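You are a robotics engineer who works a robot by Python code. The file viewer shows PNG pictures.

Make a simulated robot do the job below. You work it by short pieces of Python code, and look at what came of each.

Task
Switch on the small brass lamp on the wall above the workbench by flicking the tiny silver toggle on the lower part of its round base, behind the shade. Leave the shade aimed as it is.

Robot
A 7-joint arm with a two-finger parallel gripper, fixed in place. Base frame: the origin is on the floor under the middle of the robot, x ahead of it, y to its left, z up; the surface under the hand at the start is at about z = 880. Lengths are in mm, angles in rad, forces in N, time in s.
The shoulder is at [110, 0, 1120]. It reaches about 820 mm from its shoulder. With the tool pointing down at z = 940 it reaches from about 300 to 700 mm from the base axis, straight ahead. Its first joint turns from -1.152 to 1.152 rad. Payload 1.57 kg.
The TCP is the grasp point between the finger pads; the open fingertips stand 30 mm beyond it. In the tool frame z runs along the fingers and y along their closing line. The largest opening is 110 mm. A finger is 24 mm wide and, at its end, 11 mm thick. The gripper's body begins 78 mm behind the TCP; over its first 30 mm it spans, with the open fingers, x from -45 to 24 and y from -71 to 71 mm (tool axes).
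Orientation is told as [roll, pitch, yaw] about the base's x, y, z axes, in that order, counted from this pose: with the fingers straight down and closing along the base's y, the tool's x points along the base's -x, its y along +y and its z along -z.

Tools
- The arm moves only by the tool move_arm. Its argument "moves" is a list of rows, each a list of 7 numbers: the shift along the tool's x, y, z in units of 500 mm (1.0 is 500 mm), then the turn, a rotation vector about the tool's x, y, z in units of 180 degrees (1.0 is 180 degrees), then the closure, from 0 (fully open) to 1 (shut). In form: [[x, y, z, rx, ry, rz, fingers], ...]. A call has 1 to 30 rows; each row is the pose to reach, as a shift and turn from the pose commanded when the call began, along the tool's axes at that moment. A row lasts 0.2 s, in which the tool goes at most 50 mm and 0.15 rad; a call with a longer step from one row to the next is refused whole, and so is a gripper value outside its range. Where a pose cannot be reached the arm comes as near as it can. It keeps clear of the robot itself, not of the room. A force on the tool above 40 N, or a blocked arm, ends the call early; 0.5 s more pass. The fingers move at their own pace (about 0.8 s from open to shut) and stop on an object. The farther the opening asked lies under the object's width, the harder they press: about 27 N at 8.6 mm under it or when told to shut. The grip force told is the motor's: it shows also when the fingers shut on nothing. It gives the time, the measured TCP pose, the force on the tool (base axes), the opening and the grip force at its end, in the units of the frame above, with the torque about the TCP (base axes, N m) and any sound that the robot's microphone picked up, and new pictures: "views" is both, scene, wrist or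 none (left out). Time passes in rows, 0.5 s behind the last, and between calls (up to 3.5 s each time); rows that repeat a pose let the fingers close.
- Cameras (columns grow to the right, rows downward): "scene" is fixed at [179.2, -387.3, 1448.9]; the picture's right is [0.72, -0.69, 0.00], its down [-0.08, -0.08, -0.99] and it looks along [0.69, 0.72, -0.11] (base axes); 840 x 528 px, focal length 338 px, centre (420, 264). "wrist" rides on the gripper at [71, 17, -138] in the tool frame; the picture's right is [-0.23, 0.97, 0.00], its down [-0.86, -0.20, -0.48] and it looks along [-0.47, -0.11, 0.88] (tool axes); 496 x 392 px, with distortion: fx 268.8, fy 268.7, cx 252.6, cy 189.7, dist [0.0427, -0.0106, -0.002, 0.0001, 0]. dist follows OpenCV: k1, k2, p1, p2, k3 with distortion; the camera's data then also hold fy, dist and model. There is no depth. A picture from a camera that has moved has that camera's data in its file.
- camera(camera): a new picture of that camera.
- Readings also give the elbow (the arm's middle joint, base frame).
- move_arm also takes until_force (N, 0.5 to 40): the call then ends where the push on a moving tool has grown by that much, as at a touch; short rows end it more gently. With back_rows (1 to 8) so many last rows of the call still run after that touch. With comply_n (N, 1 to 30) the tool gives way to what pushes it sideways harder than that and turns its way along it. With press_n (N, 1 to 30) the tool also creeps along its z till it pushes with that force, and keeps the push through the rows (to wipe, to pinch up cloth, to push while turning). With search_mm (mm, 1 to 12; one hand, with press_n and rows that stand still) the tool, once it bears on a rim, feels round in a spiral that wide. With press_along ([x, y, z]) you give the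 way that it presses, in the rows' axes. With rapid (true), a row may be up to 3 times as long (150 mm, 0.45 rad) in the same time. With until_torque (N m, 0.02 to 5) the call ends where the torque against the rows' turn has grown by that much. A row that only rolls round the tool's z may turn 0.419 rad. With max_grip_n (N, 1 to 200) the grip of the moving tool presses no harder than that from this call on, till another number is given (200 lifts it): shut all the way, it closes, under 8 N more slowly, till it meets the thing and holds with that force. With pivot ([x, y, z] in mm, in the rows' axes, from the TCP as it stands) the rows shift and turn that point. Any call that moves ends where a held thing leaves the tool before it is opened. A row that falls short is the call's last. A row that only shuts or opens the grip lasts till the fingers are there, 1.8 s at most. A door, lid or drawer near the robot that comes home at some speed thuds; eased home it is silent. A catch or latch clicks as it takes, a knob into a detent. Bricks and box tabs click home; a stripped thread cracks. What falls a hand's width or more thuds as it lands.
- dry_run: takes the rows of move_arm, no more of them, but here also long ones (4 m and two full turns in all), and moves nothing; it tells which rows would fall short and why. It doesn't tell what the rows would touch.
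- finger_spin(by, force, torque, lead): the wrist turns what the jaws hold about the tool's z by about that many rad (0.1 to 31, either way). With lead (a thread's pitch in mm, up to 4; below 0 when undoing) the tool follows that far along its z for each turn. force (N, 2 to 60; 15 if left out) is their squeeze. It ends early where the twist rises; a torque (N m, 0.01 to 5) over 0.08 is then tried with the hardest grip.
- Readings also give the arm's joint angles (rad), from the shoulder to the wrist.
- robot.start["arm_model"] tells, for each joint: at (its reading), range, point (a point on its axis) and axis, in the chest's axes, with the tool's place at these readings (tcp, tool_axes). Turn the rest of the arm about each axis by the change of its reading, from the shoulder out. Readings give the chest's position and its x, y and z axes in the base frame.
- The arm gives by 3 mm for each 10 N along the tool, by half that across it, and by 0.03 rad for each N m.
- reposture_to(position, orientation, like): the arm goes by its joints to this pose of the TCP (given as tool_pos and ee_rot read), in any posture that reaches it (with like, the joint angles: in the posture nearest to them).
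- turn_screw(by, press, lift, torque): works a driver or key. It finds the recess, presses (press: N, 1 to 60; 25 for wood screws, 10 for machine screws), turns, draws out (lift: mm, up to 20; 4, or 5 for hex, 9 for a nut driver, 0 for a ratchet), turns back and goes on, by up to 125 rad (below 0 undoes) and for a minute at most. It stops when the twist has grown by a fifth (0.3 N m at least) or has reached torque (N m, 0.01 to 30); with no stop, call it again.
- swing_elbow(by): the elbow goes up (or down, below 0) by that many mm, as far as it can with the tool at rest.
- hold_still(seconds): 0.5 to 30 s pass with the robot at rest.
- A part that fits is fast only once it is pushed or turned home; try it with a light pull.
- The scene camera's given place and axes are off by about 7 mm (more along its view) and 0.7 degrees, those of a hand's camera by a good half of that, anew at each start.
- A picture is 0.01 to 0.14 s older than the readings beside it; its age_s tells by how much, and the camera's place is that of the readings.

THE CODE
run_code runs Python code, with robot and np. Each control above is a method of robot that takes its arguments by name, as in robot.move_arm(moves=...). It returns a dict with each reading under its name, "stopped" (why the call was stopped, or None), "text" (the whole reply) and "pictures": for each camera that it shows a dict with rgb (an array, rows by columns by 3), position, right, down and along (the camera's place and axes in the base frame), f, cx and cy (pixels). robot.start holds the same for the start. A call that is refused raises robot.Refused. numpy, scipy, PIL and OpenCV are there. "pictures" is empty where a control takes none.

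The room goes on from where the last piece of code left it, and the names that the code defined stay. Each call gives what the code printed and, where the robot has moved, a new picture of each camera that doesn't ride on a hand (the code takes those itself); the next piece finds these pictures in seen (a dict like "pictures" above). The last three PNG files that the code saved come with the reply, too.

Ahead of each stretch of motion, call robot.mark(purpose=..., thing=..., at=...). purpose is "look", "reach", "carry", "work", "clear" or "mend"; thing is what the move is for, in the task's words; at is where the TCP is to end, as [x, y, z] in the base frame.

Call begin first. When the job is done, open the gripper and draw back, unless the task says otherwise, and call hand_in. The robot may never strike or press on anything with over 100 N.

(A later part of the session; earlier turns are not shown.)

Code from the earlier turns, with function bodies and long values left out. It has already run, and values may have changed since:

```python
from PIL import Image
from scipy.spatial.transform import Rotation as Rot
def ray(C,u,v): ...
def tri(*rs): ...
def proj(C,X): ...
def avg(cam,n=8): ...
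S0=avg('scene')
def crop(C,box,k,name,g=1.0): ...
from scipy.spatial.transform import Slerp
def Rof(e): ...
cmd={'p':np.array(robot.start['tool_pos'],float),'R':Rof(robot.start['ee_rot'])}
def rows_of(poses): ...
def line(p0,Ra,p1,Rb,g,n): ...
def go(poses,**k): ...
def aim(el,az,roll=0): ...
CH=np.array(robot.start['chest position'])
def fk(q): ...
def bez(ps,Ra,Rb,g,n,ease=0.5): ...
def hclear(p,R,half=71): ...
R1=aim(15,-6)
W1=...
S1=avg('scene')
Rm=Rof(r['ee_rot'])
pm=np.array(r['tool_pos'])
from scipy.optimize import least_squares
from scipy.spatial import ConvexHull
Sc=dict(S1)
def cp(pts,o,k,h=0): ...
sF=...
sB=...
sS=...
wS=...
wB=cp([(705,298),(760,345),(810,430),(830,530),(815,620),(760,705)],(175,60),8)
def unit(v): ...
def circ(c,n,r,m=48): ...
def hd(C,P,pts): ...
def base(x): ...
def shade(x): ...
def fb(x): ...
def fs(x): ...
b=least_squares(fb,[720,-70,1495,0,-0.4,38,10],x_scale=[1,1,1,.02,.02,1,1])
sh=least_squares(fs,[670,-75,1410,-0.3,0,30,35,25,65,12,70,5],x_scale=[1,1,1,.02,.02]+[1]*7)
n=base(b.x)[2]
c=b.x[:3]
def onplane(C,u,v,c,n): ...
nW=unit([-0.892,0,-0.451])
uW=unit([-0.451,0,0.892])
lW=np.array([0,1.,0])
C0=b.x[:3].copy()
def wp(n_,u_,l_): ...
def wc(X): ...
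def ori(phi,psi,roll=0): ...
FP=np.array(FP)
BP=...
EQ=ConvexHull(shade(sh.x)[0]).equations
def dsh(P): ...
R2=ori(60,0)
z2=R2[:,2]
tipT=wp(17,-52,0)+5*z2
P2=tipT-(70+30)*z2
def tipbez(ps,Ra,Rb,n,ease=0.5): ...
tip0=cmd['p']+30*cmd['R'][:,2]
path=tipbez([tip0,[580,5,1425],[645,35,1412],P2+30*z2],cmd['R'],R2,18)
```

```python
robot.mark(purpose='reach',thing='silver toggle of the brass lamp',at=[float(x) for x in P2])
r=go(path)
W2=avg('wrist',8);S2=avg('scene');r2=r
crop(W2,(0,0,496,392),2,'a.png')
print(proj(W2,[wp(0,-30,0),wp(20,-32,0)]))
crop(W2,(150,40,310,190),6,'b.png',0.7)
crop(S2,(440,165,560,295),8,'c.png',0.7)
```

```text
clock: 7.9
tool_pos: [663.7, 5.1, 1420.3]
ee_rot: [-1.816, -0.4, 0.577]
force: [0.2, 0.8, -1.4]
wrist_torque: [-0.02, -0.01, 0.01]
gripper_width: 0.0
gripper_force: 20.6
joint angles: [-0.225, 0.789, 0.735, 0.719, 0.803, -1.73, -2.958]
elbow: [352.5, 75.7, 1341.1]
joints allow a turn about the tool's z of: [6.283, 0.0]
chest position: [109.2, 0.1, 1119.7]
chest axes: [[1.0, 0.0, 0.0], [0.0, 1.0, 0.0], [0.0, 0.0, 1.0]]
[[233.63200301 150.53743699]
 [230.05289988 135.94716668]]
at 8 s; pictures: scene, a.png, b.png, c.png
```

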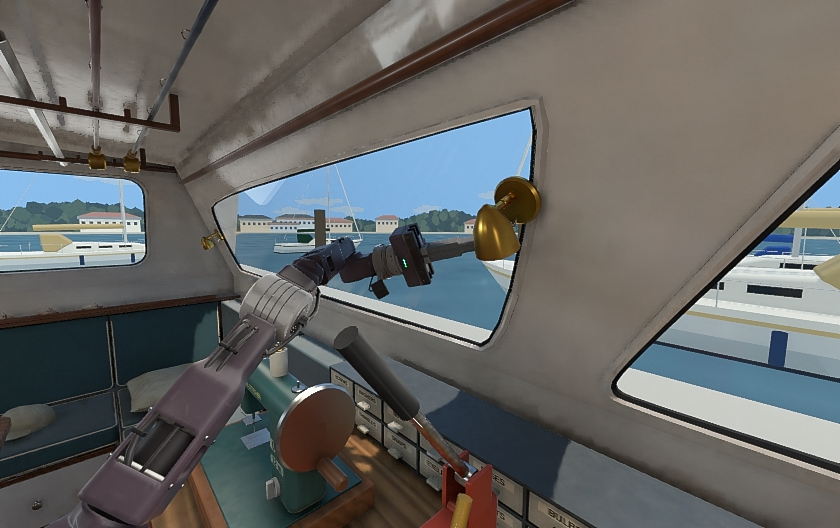

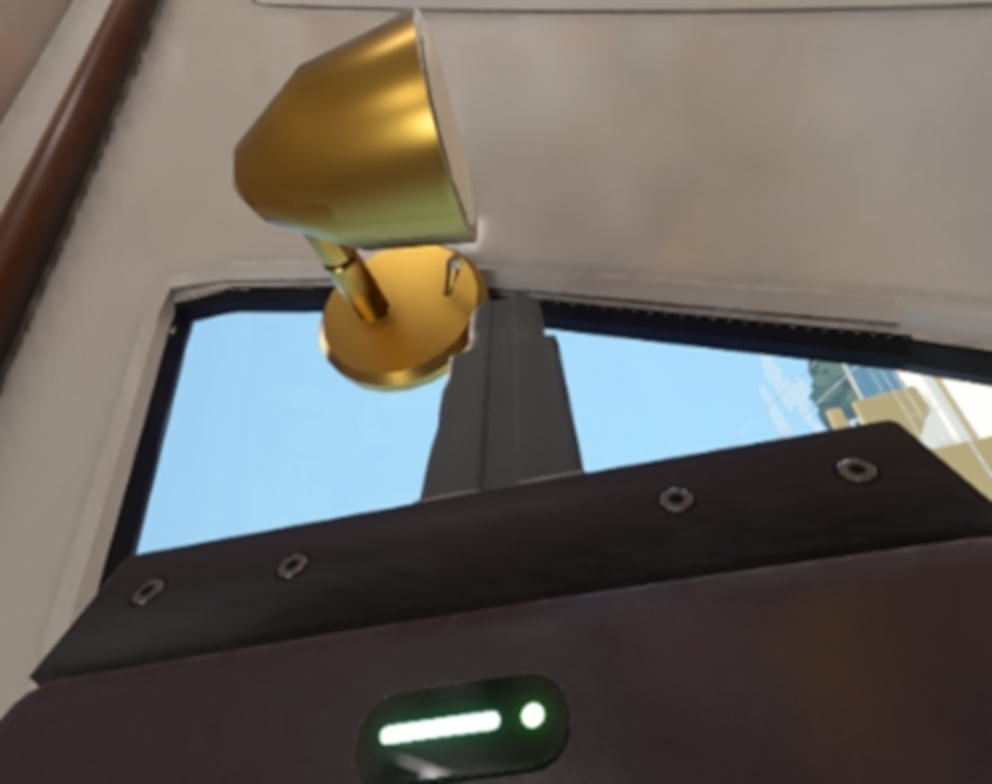

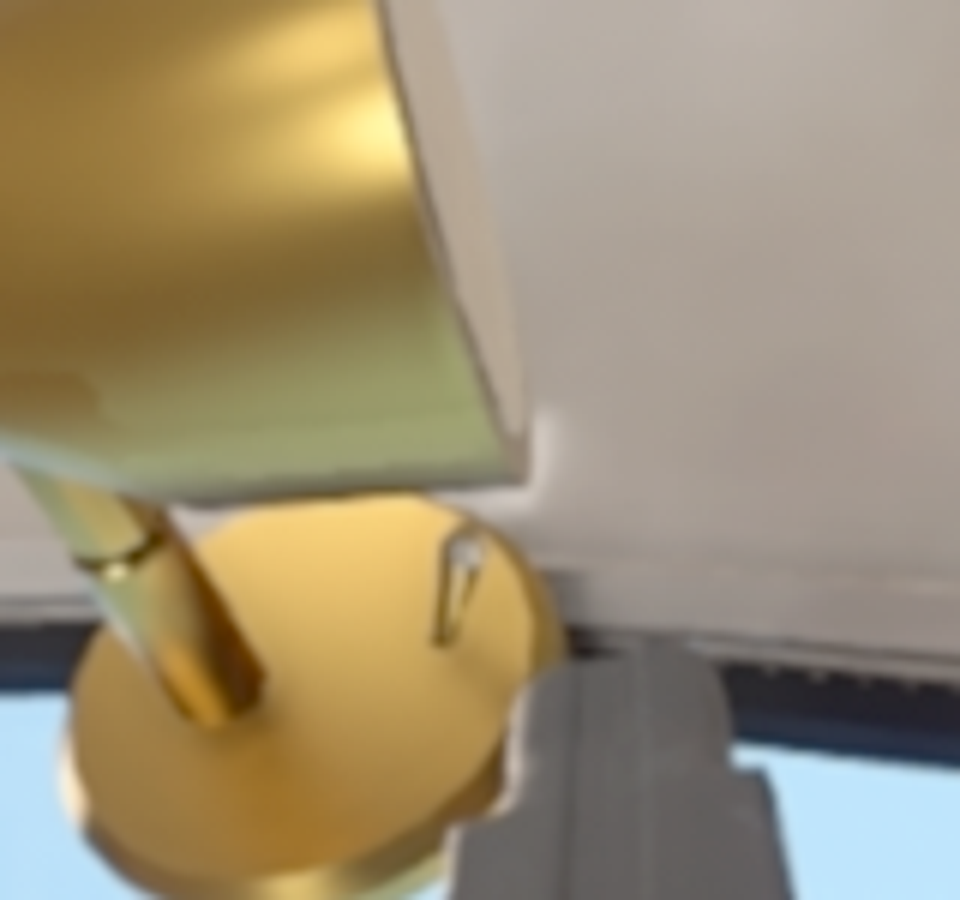

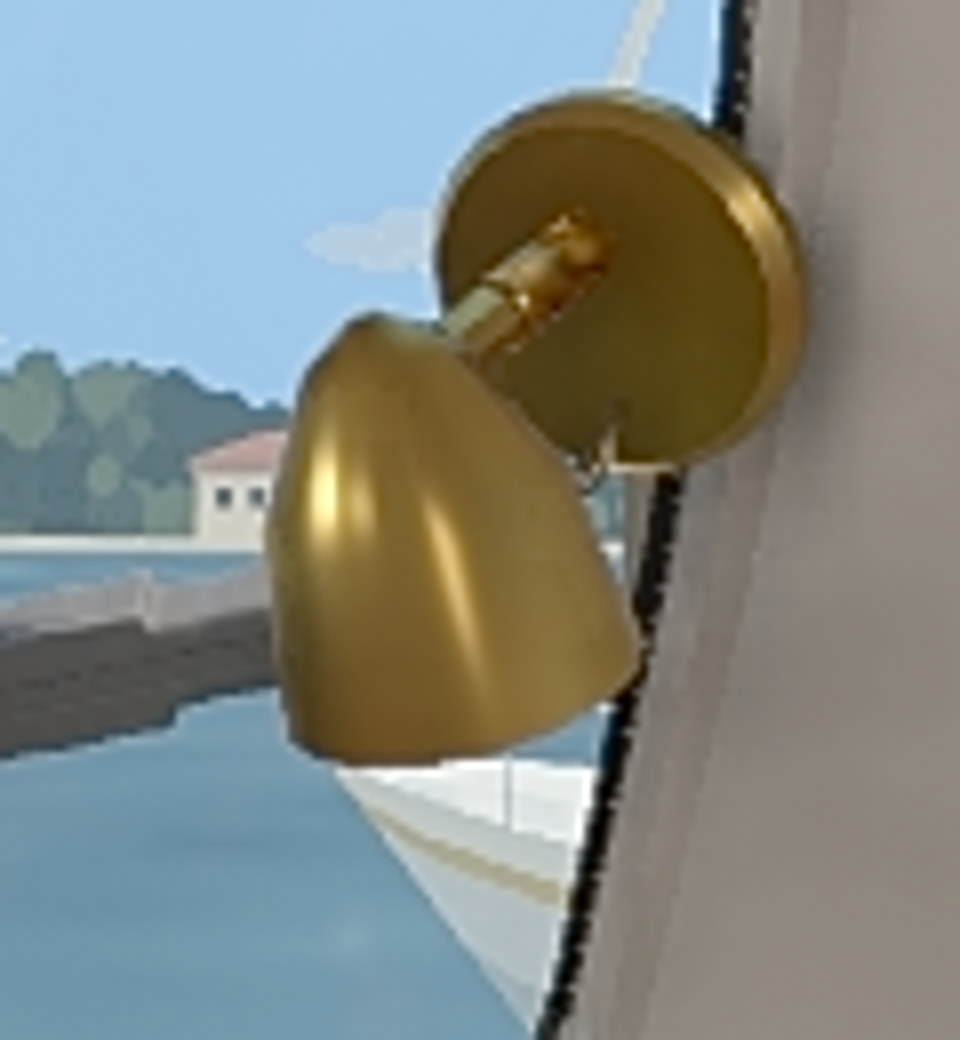

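```python
w2F=cp([(72,720),(85,660),(105,625),(200,545),(260,513),(420,497),(480,535),(520,590),(532,650),(490,750),(420,820),(330,868),(240,880),(160,865),(100,820),(80,770)],(150,40),6)
w2B=cp([(58,760),(75,830),(150,890),(440,875),(565,640),(540,570),(480,515),(270,935)],(150,40),6)
w2S=cp([(416,10),(360,35),(300,65),(265,110),(236,150),(235,185),(250,207),(270,223),(310,235),(360,248),(420,244),(477,241),(474,200),(462,140),(445,80),(430,35)],(0,0),2)
def adj(C,e):
    D=dict(C);M=np.stack([C['right'],C['down'],C['along']],1)
    D['position']=C['position']+M@e[:3];M=M@Rot.from_rotvec(np.radians(e[3:])).as_matrix()
    D['right'],D['down'],D['along']=M.T;return D
p0=np.array(robot.start['tool_pos']);Rs=Rof(robot.start['ee_rot'])
def ff(x):
    xb,xs,es,ew,root,ball,stem,ft=x[:7],x[7:19],x[19:25],x[25:31],x[31:34],x[34:37],x[37:40],x[40:43]
    A=adj(S1,es);B1=adj(W1,ew);B2=adj(W2,ew)
    F,B,n=base(xb);FB=np.vstack([F,B]);P,a=shade(xs)
    res=[hd(A,F,sF),hd(A,FB,sB),hd(B1,FB,wB),hd(B2,F,w2F),hd(B2,FB,w2B),hd(A,P,sS),hd(B1,P,wS),hd(B2,P,w2S)]
    res+=[(proj(A,root)[0]-[517.3,216.5]),(proj(A,ball)[0]-[512.8,224.0]),(proj(A,stem)[0]-[513,195]),
          proj(B2,root)[0]-cp((442,640),(150,40),6),proj(B2,ball)[0]-cp((463,547),(150,40),6),proj(B2,stem)[0]-cp((228,695),(150,40),6)]
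    res+=[[(root-xb[:3])@n,(stem-xb[:3])@n]]
    hx,hy,L=ft
    res+=[(proj(A,[pm+Rm@[-hx,-hy,L],pm+Rm@[hx,-hy,L]])-[(433.5,237),(436.5,252)]).ravel(),(proj(B1,[pm+Rm@[hx,-hy,L],pm+Rm@[hx,hy,L]])-[(237,152),(267,145.5)]).ravel()]
    res+=[(ft-[11.5,10.5,30])/0.7,es[:3]/[5,5,8],es[3:]/0.5,ew[:3]/[2.5,2.5,4],ew[3:]/0.3]
    return np.concatenate(res)
x0=np.r_[b.x,sh.x,np.zeros(12),wp(0,-22,0),wp(20,-32,0),wp(0,12,0),11.5,10.5,30]
J=least_squares(ff,x0,x_scale='jac',loss='soft_l1');x=J.x
np.set_printoptions(suppress=True,precision=2)
print(J.fun.std());print('base',x[:7],base(x[:7])[2]);print('shade',x[7:19],shade(x[7:19])[1],wc(x[7:10]));print(x[19:25],x[25:31]);print('root',x[31:34],wc(x[31:34]),'ball',x[34:37],wc(x[34:37]),'stem',wc(x[37:40]),x[40:])
cov=np.linalg.pinv(J.jac.T@J.jac);print(np.sqrt(np.diag(cov))[31:37])
crop(W2,(205,110,255,165),18,'a.png',0.9)
```

```text
0.7171140059069651
base [ 688.61  -79.9  1494.81   -0.03   -0.47   39.26   14.61] [-0.9  -0.03 -0.43]
shade [ 642.57  -80.75 1417.28   -0.51    0.01   35.75   40.15   30.1    76.42
    6.52   69.98   14.3 ] [-0.45  0.01  0.89] [ 82.68 -45.29  -2.35]
[ 1.94 -2.94 -2.24  0.15 -0.24 -0.71] [ 1.23  0.54 -1.04 -0.01 -0.58 -0.13]
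root [ 698.97  -79.56 1473.01] [  7.2  -21.    -1.16] ball [ 687.16  -80.13 1458.01] [ 24.51 -29.06  -1.73] stem [ 5.81 15.42 -1.03] [11.47 10.29 29.84]
[1.42 1.56 1.54 1.61 1.65 1.57]
at 8 s; pictures: a.png
```

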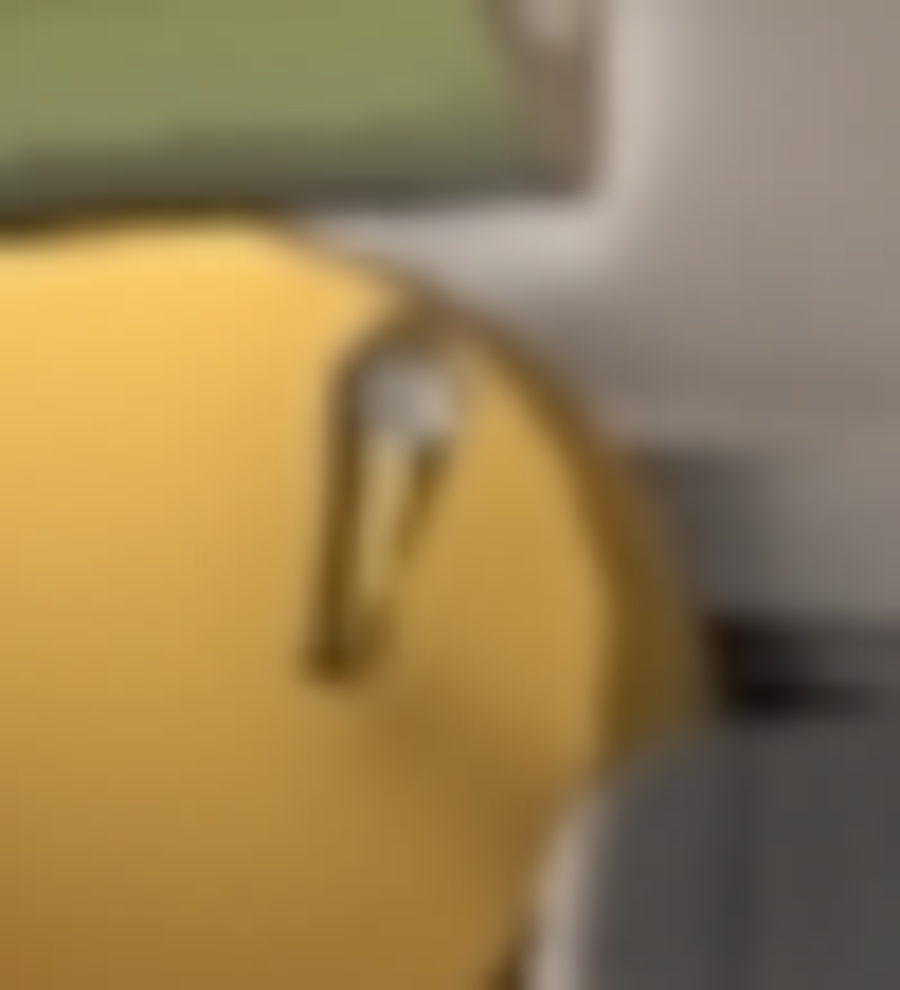

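```python
Rm2=Rof(r2['ee_rot']);pm2=np.array(r2['tool_pos'])
print('ori err',np.degrees(Rot.from_matrix(R2.T@Rm2).as_rotvec()),'pos err',(pm2-P2)@R2)
q=np.array(r2['joint angles']);print(fk(q)[0][-1])
def ik(q0,p,R):
    def f(q):
        P,T=fk(q);return np.r_[P[-1]-p,300*Rot.from_matrix(R.T@T).as_rotvec(),0.3*(q-q0)]
    s=least_squares(f,q0);return s.x,np.abs(s.fun[:6]).max()
EQ=ConvexHull(shade(x[7:19])[0]).equations
EB=ConvexHull(np.vstack(base(x[:7])[:2])).equations
def dba(P): return (P@EB[:,:3].T+EB[:,3]).max(1).min()
FP=np.array([[a,c_,z] for z in np.arange(-78,30.1,2.) for a in np.linspace(-12,12,5) for c_ in np.linspace(-1,1,9)*(11 if z>-8 else 15)])
ball=x[34:37].copy();root=x[31:34].copy()
for phi,roll in [(60,0),(60,3),(62,3),(64,3),(66,3)]:
    R=ori(phi,0,roll)
    for off in [-1,0,1,2]:
        pa=ball-R@[off,-19,25.5];pb=pa+15*uW
        print(phi,roll,off,'shade',round(dsh(pa+FP@R.T),1),round(dsh(pb+FP@R.T),1),'base',round(dba(pa+FP@R.T),1),round(dba(pb+FP@R.T),1),'body n',round(wc(pa+BP@R.T)[:,0].min()))
    print(ik(q,pa,R),ik(q,pb,R))
```

```text
ori err [-0.2  -0.16 -0.05] pos err [-2.38  0.13 -0.04]
[ 662.16    5.11 1419.03]
60 0 -1 shade 2.0 2.2 base 4.9 4.9 body n 38
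60 0 0 shade 2.7 2.9 base 4.0 4.0 body n 37
60 0 1 shade 3.6 3.8 base 3.2 3.1 body n 36
60 0 2 shade 4.6 4.8 base 2.3 2.3 body n 36
(array([-0.11,  0.8 ,  0.75,  0.62,  0.8 , -1.57, -3.  ]), np.float64(0.00013835852359989076)) (array([-0.11,  0.78,  0.75,  0.61,  0.81, -1.56, -3.03]), np.float64(0.00015088084182934836))
60 3 -1 shade 2.7 3.5 base 4.4 3.8 body n 35
60 3 0 shade 3.5 4.5 base 3.5 2.9 body n 34
60 3 1 shade 4.5 5.5 base 2.8 2.0 body n 33
60 3 2 shade 5.5 6.5 base 2.0 1.4 body n 32
(array([-0.11,  0.8 ,  0.76,  0.61,  0.8 , -1.57, -2.95]), np.float64(0.00014019784737229202)) (array([-0.12,  0.78,  0.76,  0.6 ,  0.8 , -1.56, -2.98]), np.float64(0.0001536803972612688))
62 3 -1 shade 3.4 4.6 base 4.4 3.7 body n 31
62 3 0 shade 4.4 5.6 base 3.5 2.9 body n 30
62 3 1 shade 5.4 6.6 base 2.8 2.0 body n 29
62 3 2 shade 6.2 7.5 base 1.9 1.3 body n 28
(array([-0.16,  0.85,  0.75,  0.48,  0.77, -1.56, -3.01]), np.float64(0.00041228955478800344)) (array([-0.16,  0.83,  0.76,  0.47,  0.78, -1.55, -3.04]), np.float64(0.00044368256783400284))
64 3 -1 shade 4.4 5.5 base 4.3 3.7 body n 27
64 3 0 shade 5.4 6.5 base 3.4 2.8 body n 26
64 3 1 shade 6.1 7.5 base 2.7 1.9 body n 25
64 3 2 shade 7.1 8.5 base 1.8 1.2 body n 24
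(array([-0.22,  0.91,  0.76,  0.3 ,  0.73, -1.52, -3.09]), np.float64(0.0013676062270633338)) (array([-0.23,  0.89,  0.77,  0.27,  0.73, -1.51, -3.13]), np.float64(0.0015955211682694426))
66 3 -1 shade 5.2 6.3 base 4.3 3.7 body n 23
66 3 0 shade 6.1 7.3 base 3.4 2.8 body n 22
66 3 1 shade 6.9 8.3 base 2.7 1.9 body n 21
66 3 2 shade 7.9 9.3 base 1.8 1.1 body n 20
(array([-0.2 ,  1.05,  1.99,  0.28, -0.48, -1.57, -3.28]), np.float64(0.030153566735066306)) (array([-0.2 ,  1.04,  2.11,  0.29, -0.59, -1.57, -3.33]), np.float64(0.03276219759891319))
at 8 s; pictures: none, as the robot has not moved
```

```python
R3=ori(61,0,4)
PA=ball-R3@[-0.5,-19,25.5]
P3=PA-14*R3[:,2]-3*uW
path=line(cmd['p'],cmd['R'],P3,R3,1,10)
print(P3,[round(dsh(p+FP@R.T),1) for p,R,g in path],[round(dba(p+FP@R.T),1) for p,R,g in path])
d=robot.dry_run(moves=rows_of(path+[(PA,R3,1),(PA+18*uW,R3,1)]))['text'];print(d)
if d.startswith('every'):
    robot.mark(purpose='reach',thing='silver toggle of the brass lamp',at=[float(v) for v in P3])
    r=go(path,until_force=4);r3=r
    W3=avg('wrist',8);S3=avg('scene')
    Rm3=Rof(r['ee_rot']);pm3=np.array(r['tool_pos'])
    print('err',(pm3-P3)@R3,'ball in tool',(ball-pm3)@Rm3)
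    print(proj(adj(W3,x[25:31]),[root,ball]))
    crop(W3,(0,0,496,392),2,'a.png')
    crop(W3,(180,90,290,200),9,'b.png',0.8)
    crop(S3,(480,190,550,260),14,'c.png',0.7)
```

```text
[ 680.63  -45.19 1430.08] [np.float64(16.1), np.float64(13.2), np.float64(10.7), np.float64(8.7), np.float64(6.9), np.float64(5.9), np.float64(5.2), np.float64(4.6), np.float64(4.1), np.float64(3.7)] [np.float64(33.3), np.float64(30.7), np.float64(27.3), np.float64(23.4), np.float64(19.8), np.float64(17.9), np.float64(15.8), np.float64(13.9), np.float64(12.0), np.float64(10.1)]
every row is in reach
clock: 10.6
tool_pos: [681.2, -43.3, 1430.8]
ee_rot: [-1.819, -0.467, 0.571]
force: [-0.4, 0.5, 0.3]
wrist_torque: [-0.02, -0.03, -0.01]
gripper_width: 0.0
gripper_force: 20.9
joint angles: [-0.15, 0.812, 0.74, 0.609, 0.801, -1.611, -2.937]
elbow: [363.9, 54.6, 1339.3]
joints allow a turn about the tool's z of: [6.283, 0.0]
chest position: [109.2, 0.1, 1119.7]
chest axes: [[1.0, 0.0, 0.0], [0.0, 1.0, 0.0], [0.0, 0.0, 1.0]]
err [-1.66 -0.27 -1.25] ball in tool [  1.05 -21.65  40.78]
[[223.61 180.84]
 [225.67 164.73]]
at 11 s; pictures: scene, a.png, b.png, c.png
```

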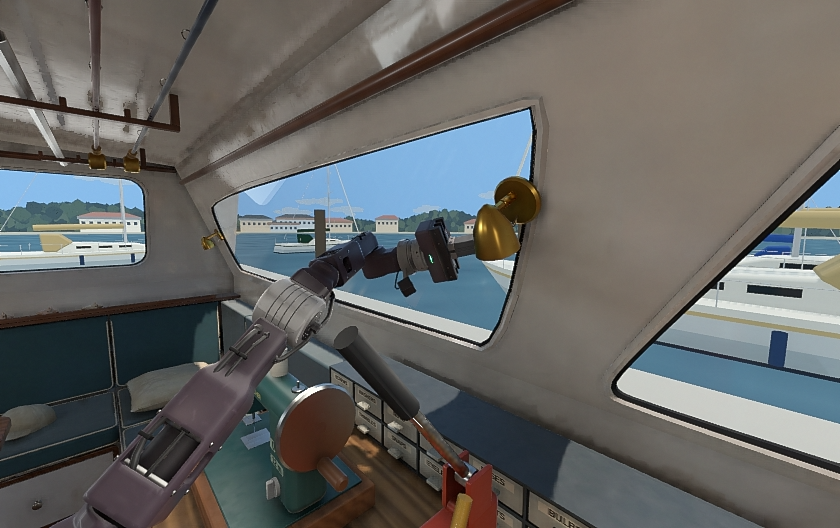

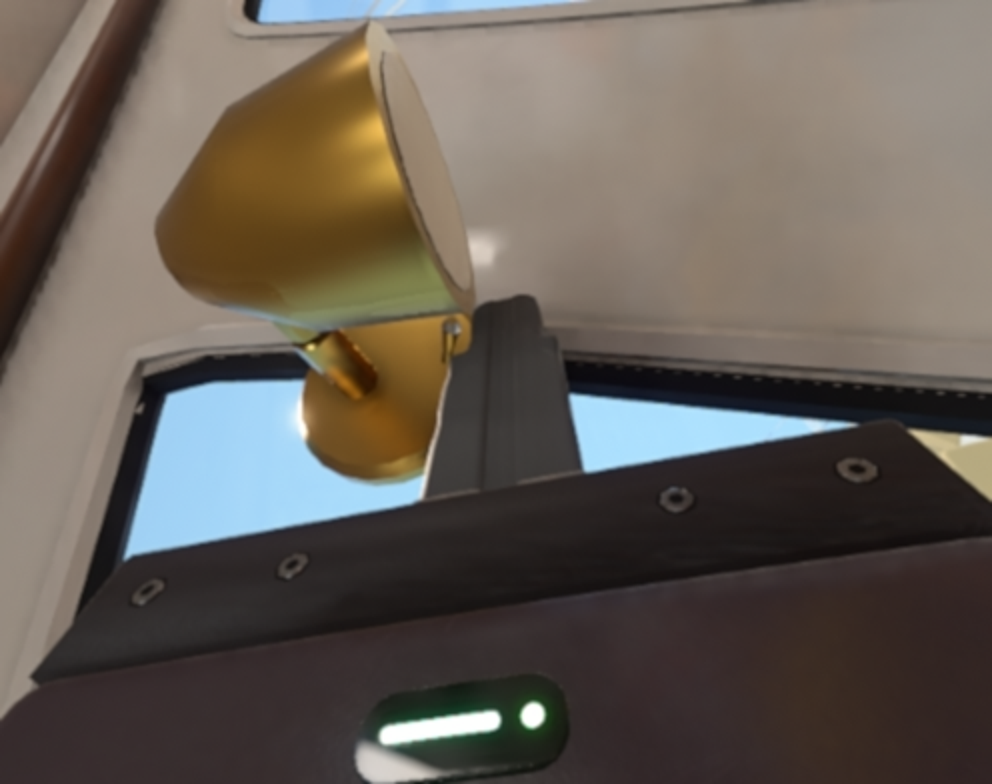

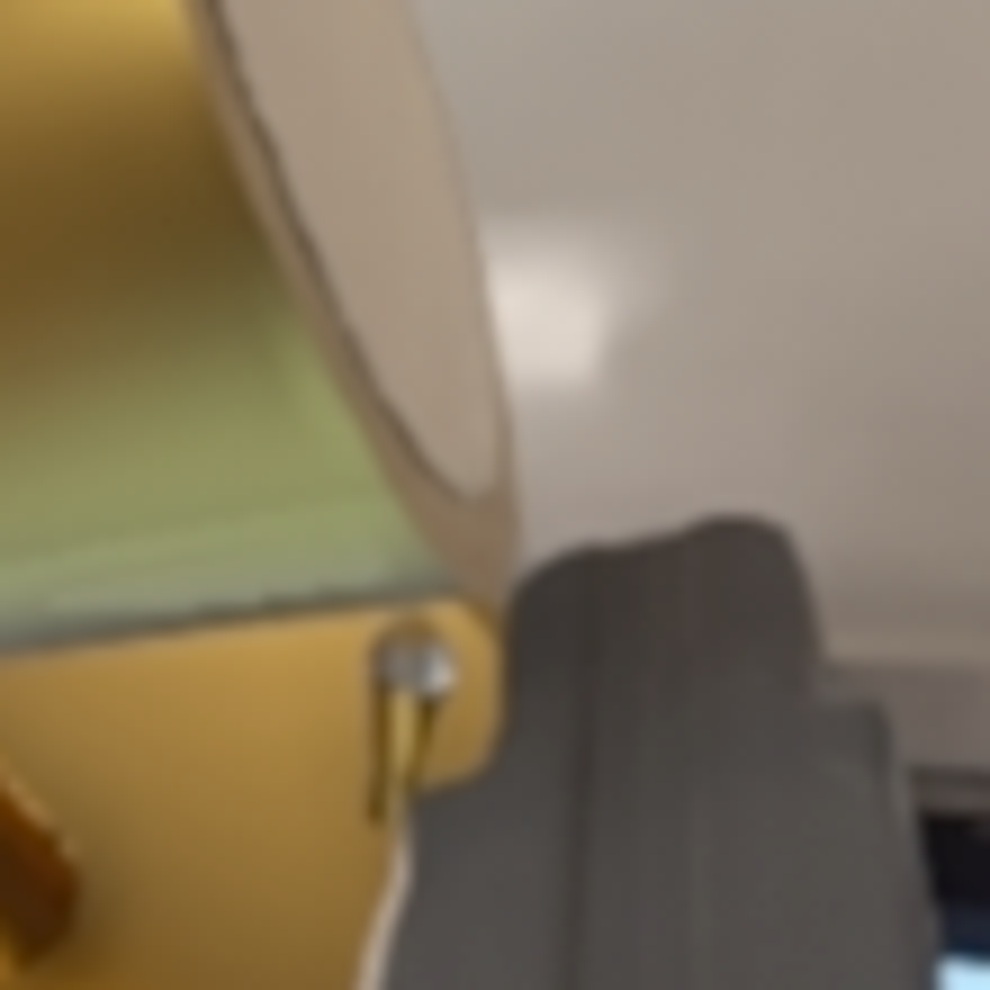

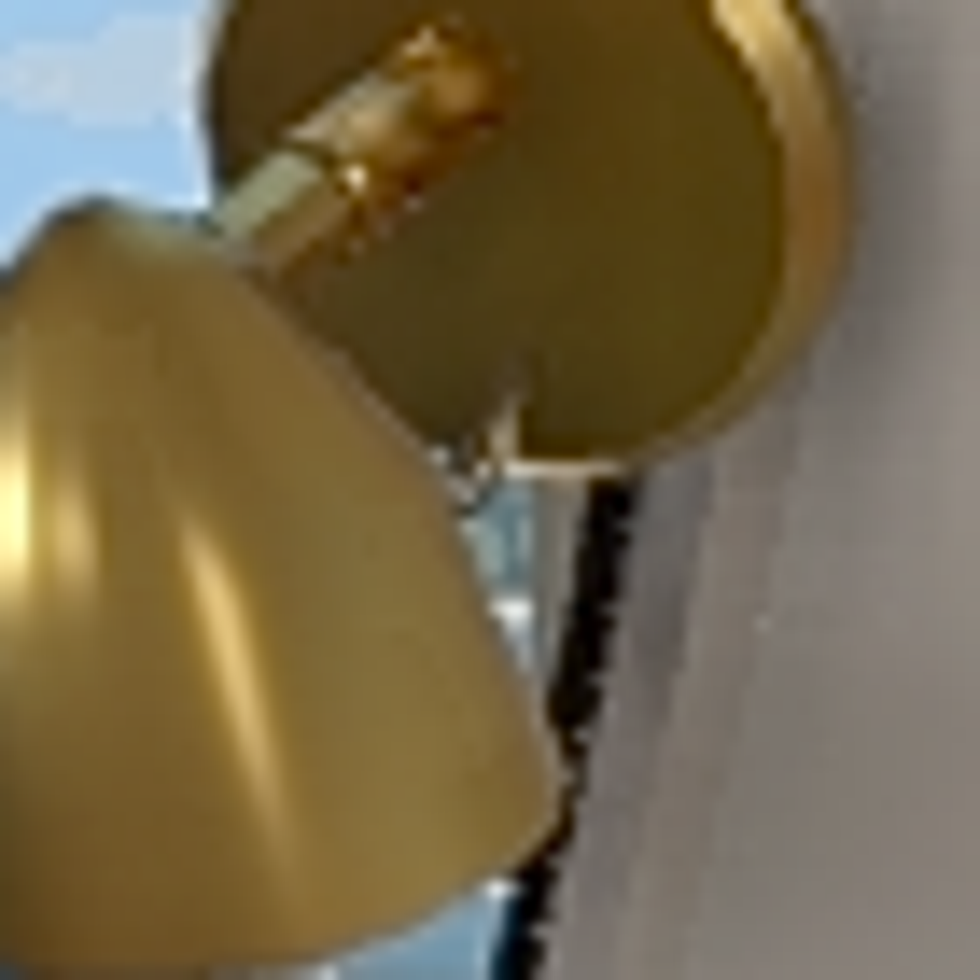

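```python
PA=P3+15.5*R3[:,2]+0.5*R3[:,0]+3*uW
PB=PA+15.5*uW
path=line(cmd['p'],R3,PA,R3,1,4)+line(PA,R3,PB,R3,1,6)
robot.mark(purpose='work',thing='silver toggle of the brass lamp',at=[float(v) for v in PB])
r=go(path,until_force=7);r4=r
W4=avg('wrist',4);S4=avg('scene',4)
Rm4=Rof(r['ee_rot']);pm4=np.array(r['tool_pos'])
print('err',(pm4-PB)@R3,'old ball in tool',(ball-pm4)@Rm4)
crop(W4,(0,0,496,392),2,'a.png')
crop(W4,(180,110,290,220),9,'b.png',0.8)
crop(S4,(480,190,550,260),14,'c.png',0.7)
```

```text
clock: 13.0
tool_pos: [679.8, -57.6, 1450.3]
ee_rot: [-1.817, -0.467, 0.571]
force: [-0.5, 0.1, -3.2]
wrist_torque: [0.05, 0.06, -0.02]
gripper_width: 0.0
gripper_force: 20.5
joint angles: [-0.134, 0.794, 0.747, 0.555, 0.808, -1.56, -2.993]
elbow: [360.3, 50.2, 1340.9]
joints allow a turn about the tool's z of: [6.283, 0.0]
chest position: [109.2, 0.1, 1119.7]
chest axes: [[1.0, 0.0, 0.0], [0.0, 1.0, 0.0], [0.0, 0.0, 1.0]]
heard: click
err [-1.8   0.17 -0.58] old ball in tool [ 1.87 -3.71 24.58]
at 13 s; pictures: scene, a.png, b.png, c.png
```

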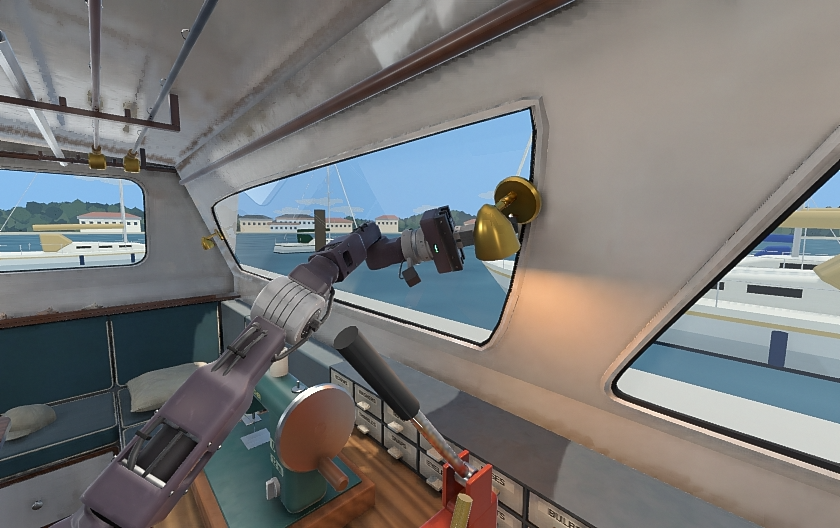

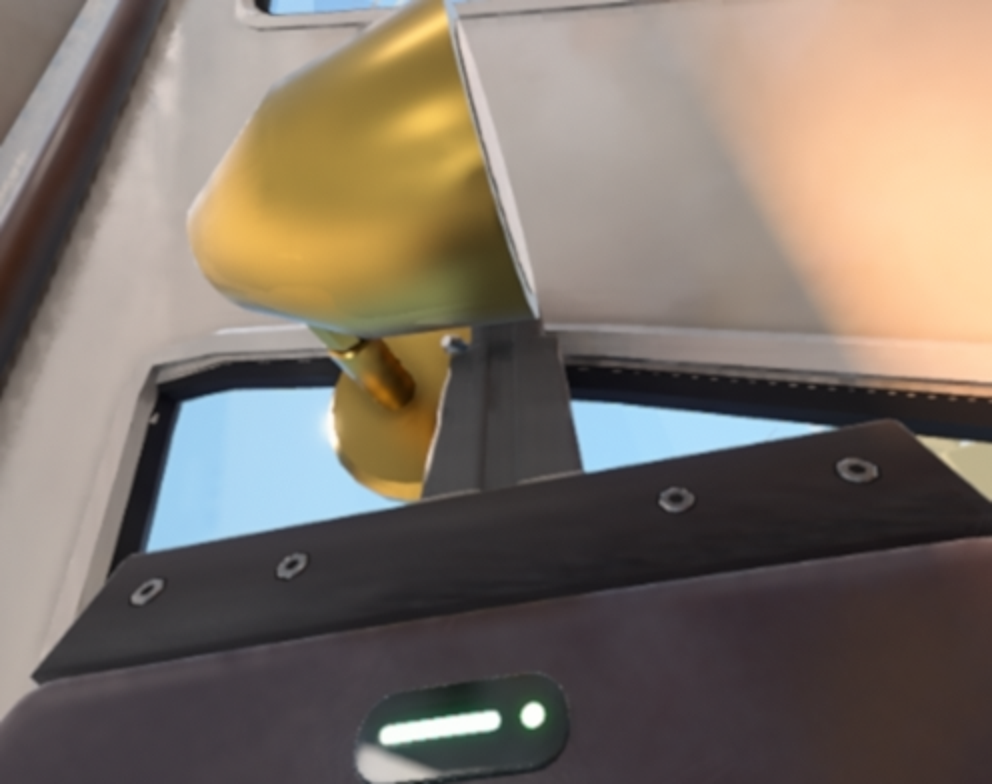

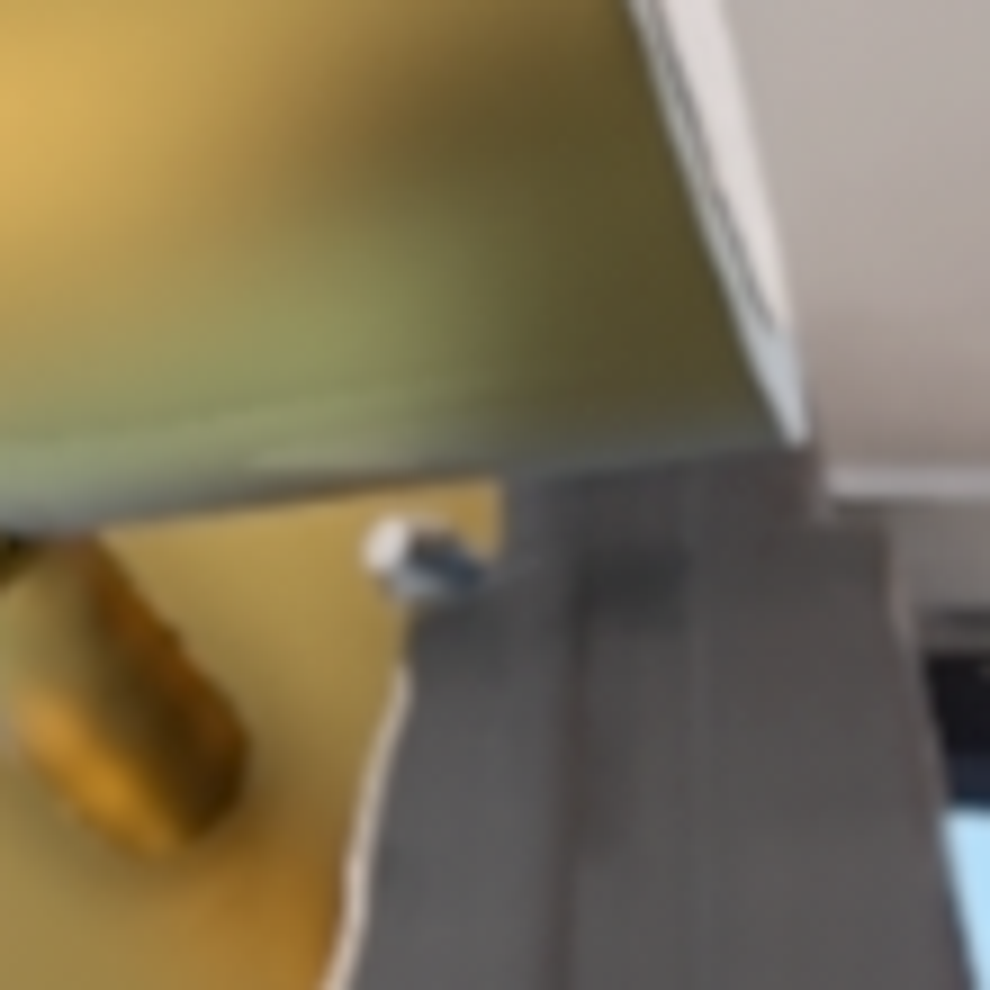

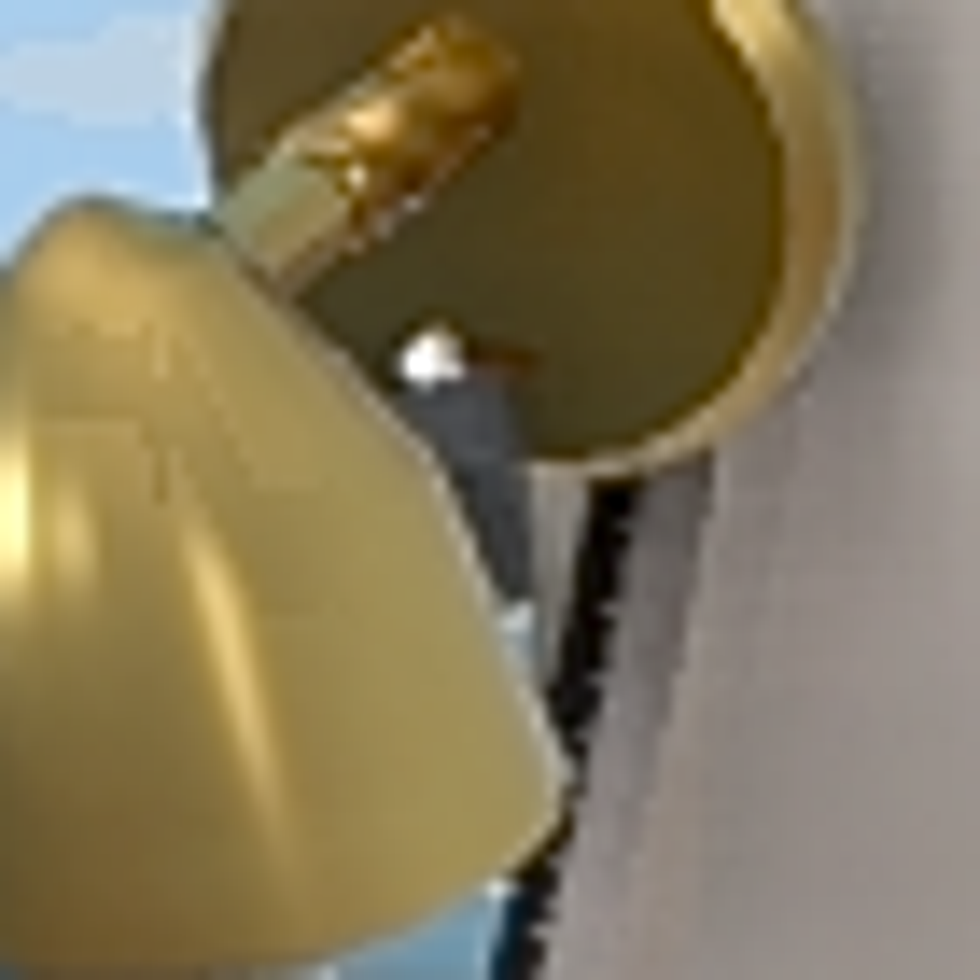

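```python
Q1=PB-8*R3[:,2]-4*uW
Q2=PB-70*R3[:,2]-8*uW
Re=Slerp([0,1],Rot.from_matrix([R3,R1]))(0.3).as_matrix();PE=np.array([600,45,1420.])
path=[(Q1,R3,1)]+line(Q1,R3,Q2,R3,1,4)+bez([Q2,Q2-35*R3[:,2],PE],R3,Re,0,6,0.0)
FO=np.array([[a,c_,z] for z in np.arange(-78,30.1,4.) for a in (-12,0,12) for c_ in np.linspace(-71,71,21)])
print([(round(dsh(p+(FP if g else FO)@R.T),1),round(dba(p+(FP if g else FO)@R.T),1)) for p,R,g in path])
d=robot.dry_run(moves=rows_of(path))['text'];print(d)
if d.startswith('every') and min(dsh(p+(FP if g else FO)@R.T) for p,R,g in path)>3:
    robot.mark(purpose='clear',thing='brass lamp',at=[float(v) for v in PE])
    r=go(path)
    W5=avg('wrist',4);S5=avg('scene',4)
    crop(W5,(0,0,496,392),2,'a.png')
    both=np.hstack([S0['rgb'][165:275,465:550],S5['rgb'][165:275,465:550]])
    Image.fromarray(both).resize((170*7,110*7),Image.BICUBIC).save('b.png')
```

```text
[(np.float64(4.1), np.float64(6.3)), (np.float64(4.1), np.float64(13.3)), (np.float64(4.4), np.float64(20.4)), (np.float64(8.8), np.float64(27.7)), (np.float64(17.5), np.float64(35.5)), (np.float64(26.2), np.float64(41.9)), (np.float64(32.4), np.float64(48.4)), (np.float64(37.3), np.float64(55.8)), (np.float64(42.8), np.float64(63.4)), (np.float64(48.6), np.float64(71.8)), (np.float64(54.7), np.float64(80.1))]
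every row is in reach
clock: 15.8
tool_pos: [600.0, 46.0, 1420.3]
ee_rot: [-1.736, -0.804, 0.885]
force: [-0.1, 0.7, -0.5]
wrist_torque: [-0.03, -0.02, -0.02]
gripper_width: 109.7
gripper_force: 0.0
joint angles: [-0.038, 0.489, 0.969, 1.258, 1.054, -1.742, -2.368]
elbow: [278.0, 28.9, 1411.2]
joints allow a turn about the tool's z of: [5.585, -0.698]
chest position: [109.2, 0.1, 1119.7]
chest axes: [[1.0, 0.0, 0.0], [0.0, 1.0, 0.0], [0.0, 0.0, 1.0]]
at 16 s; pictures: scene, a.png, b.png
```

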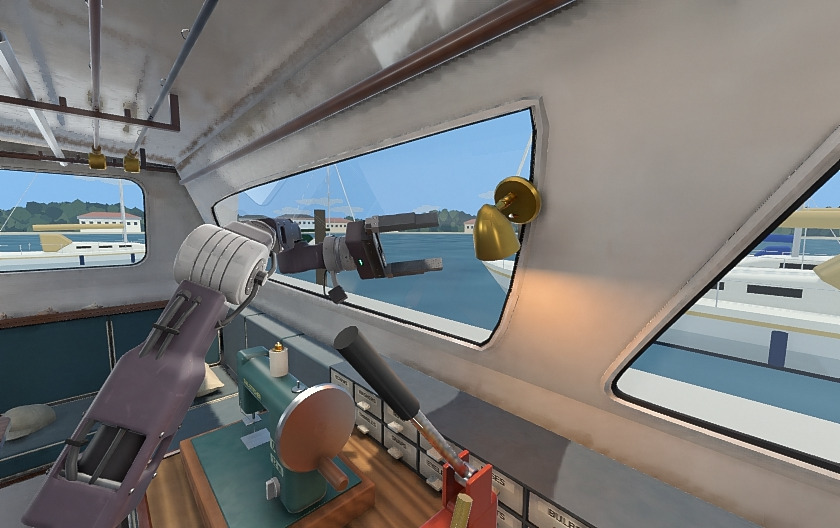

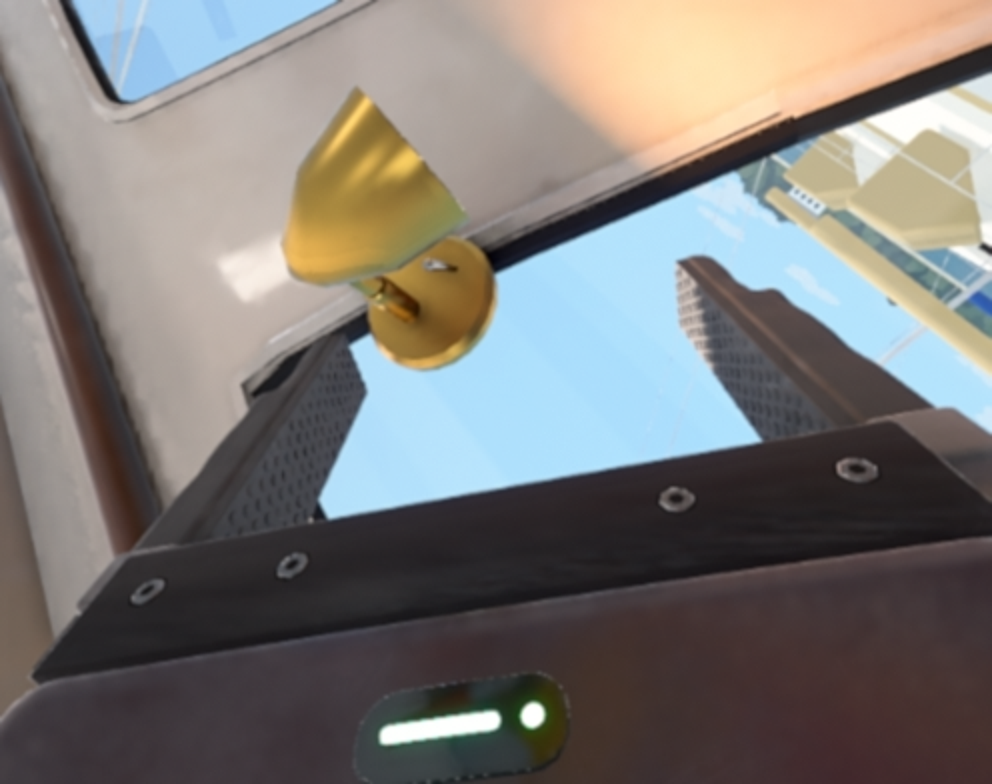

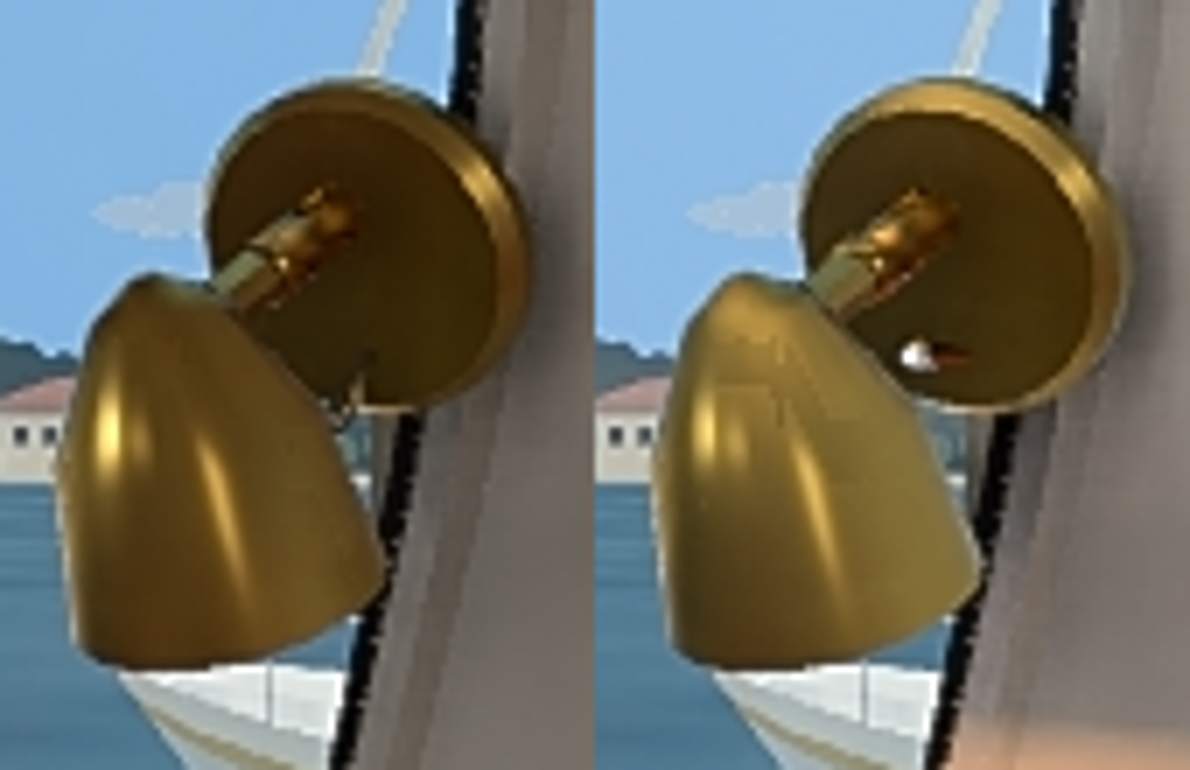

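Request:
hand_in()

```text
Handed in.
```

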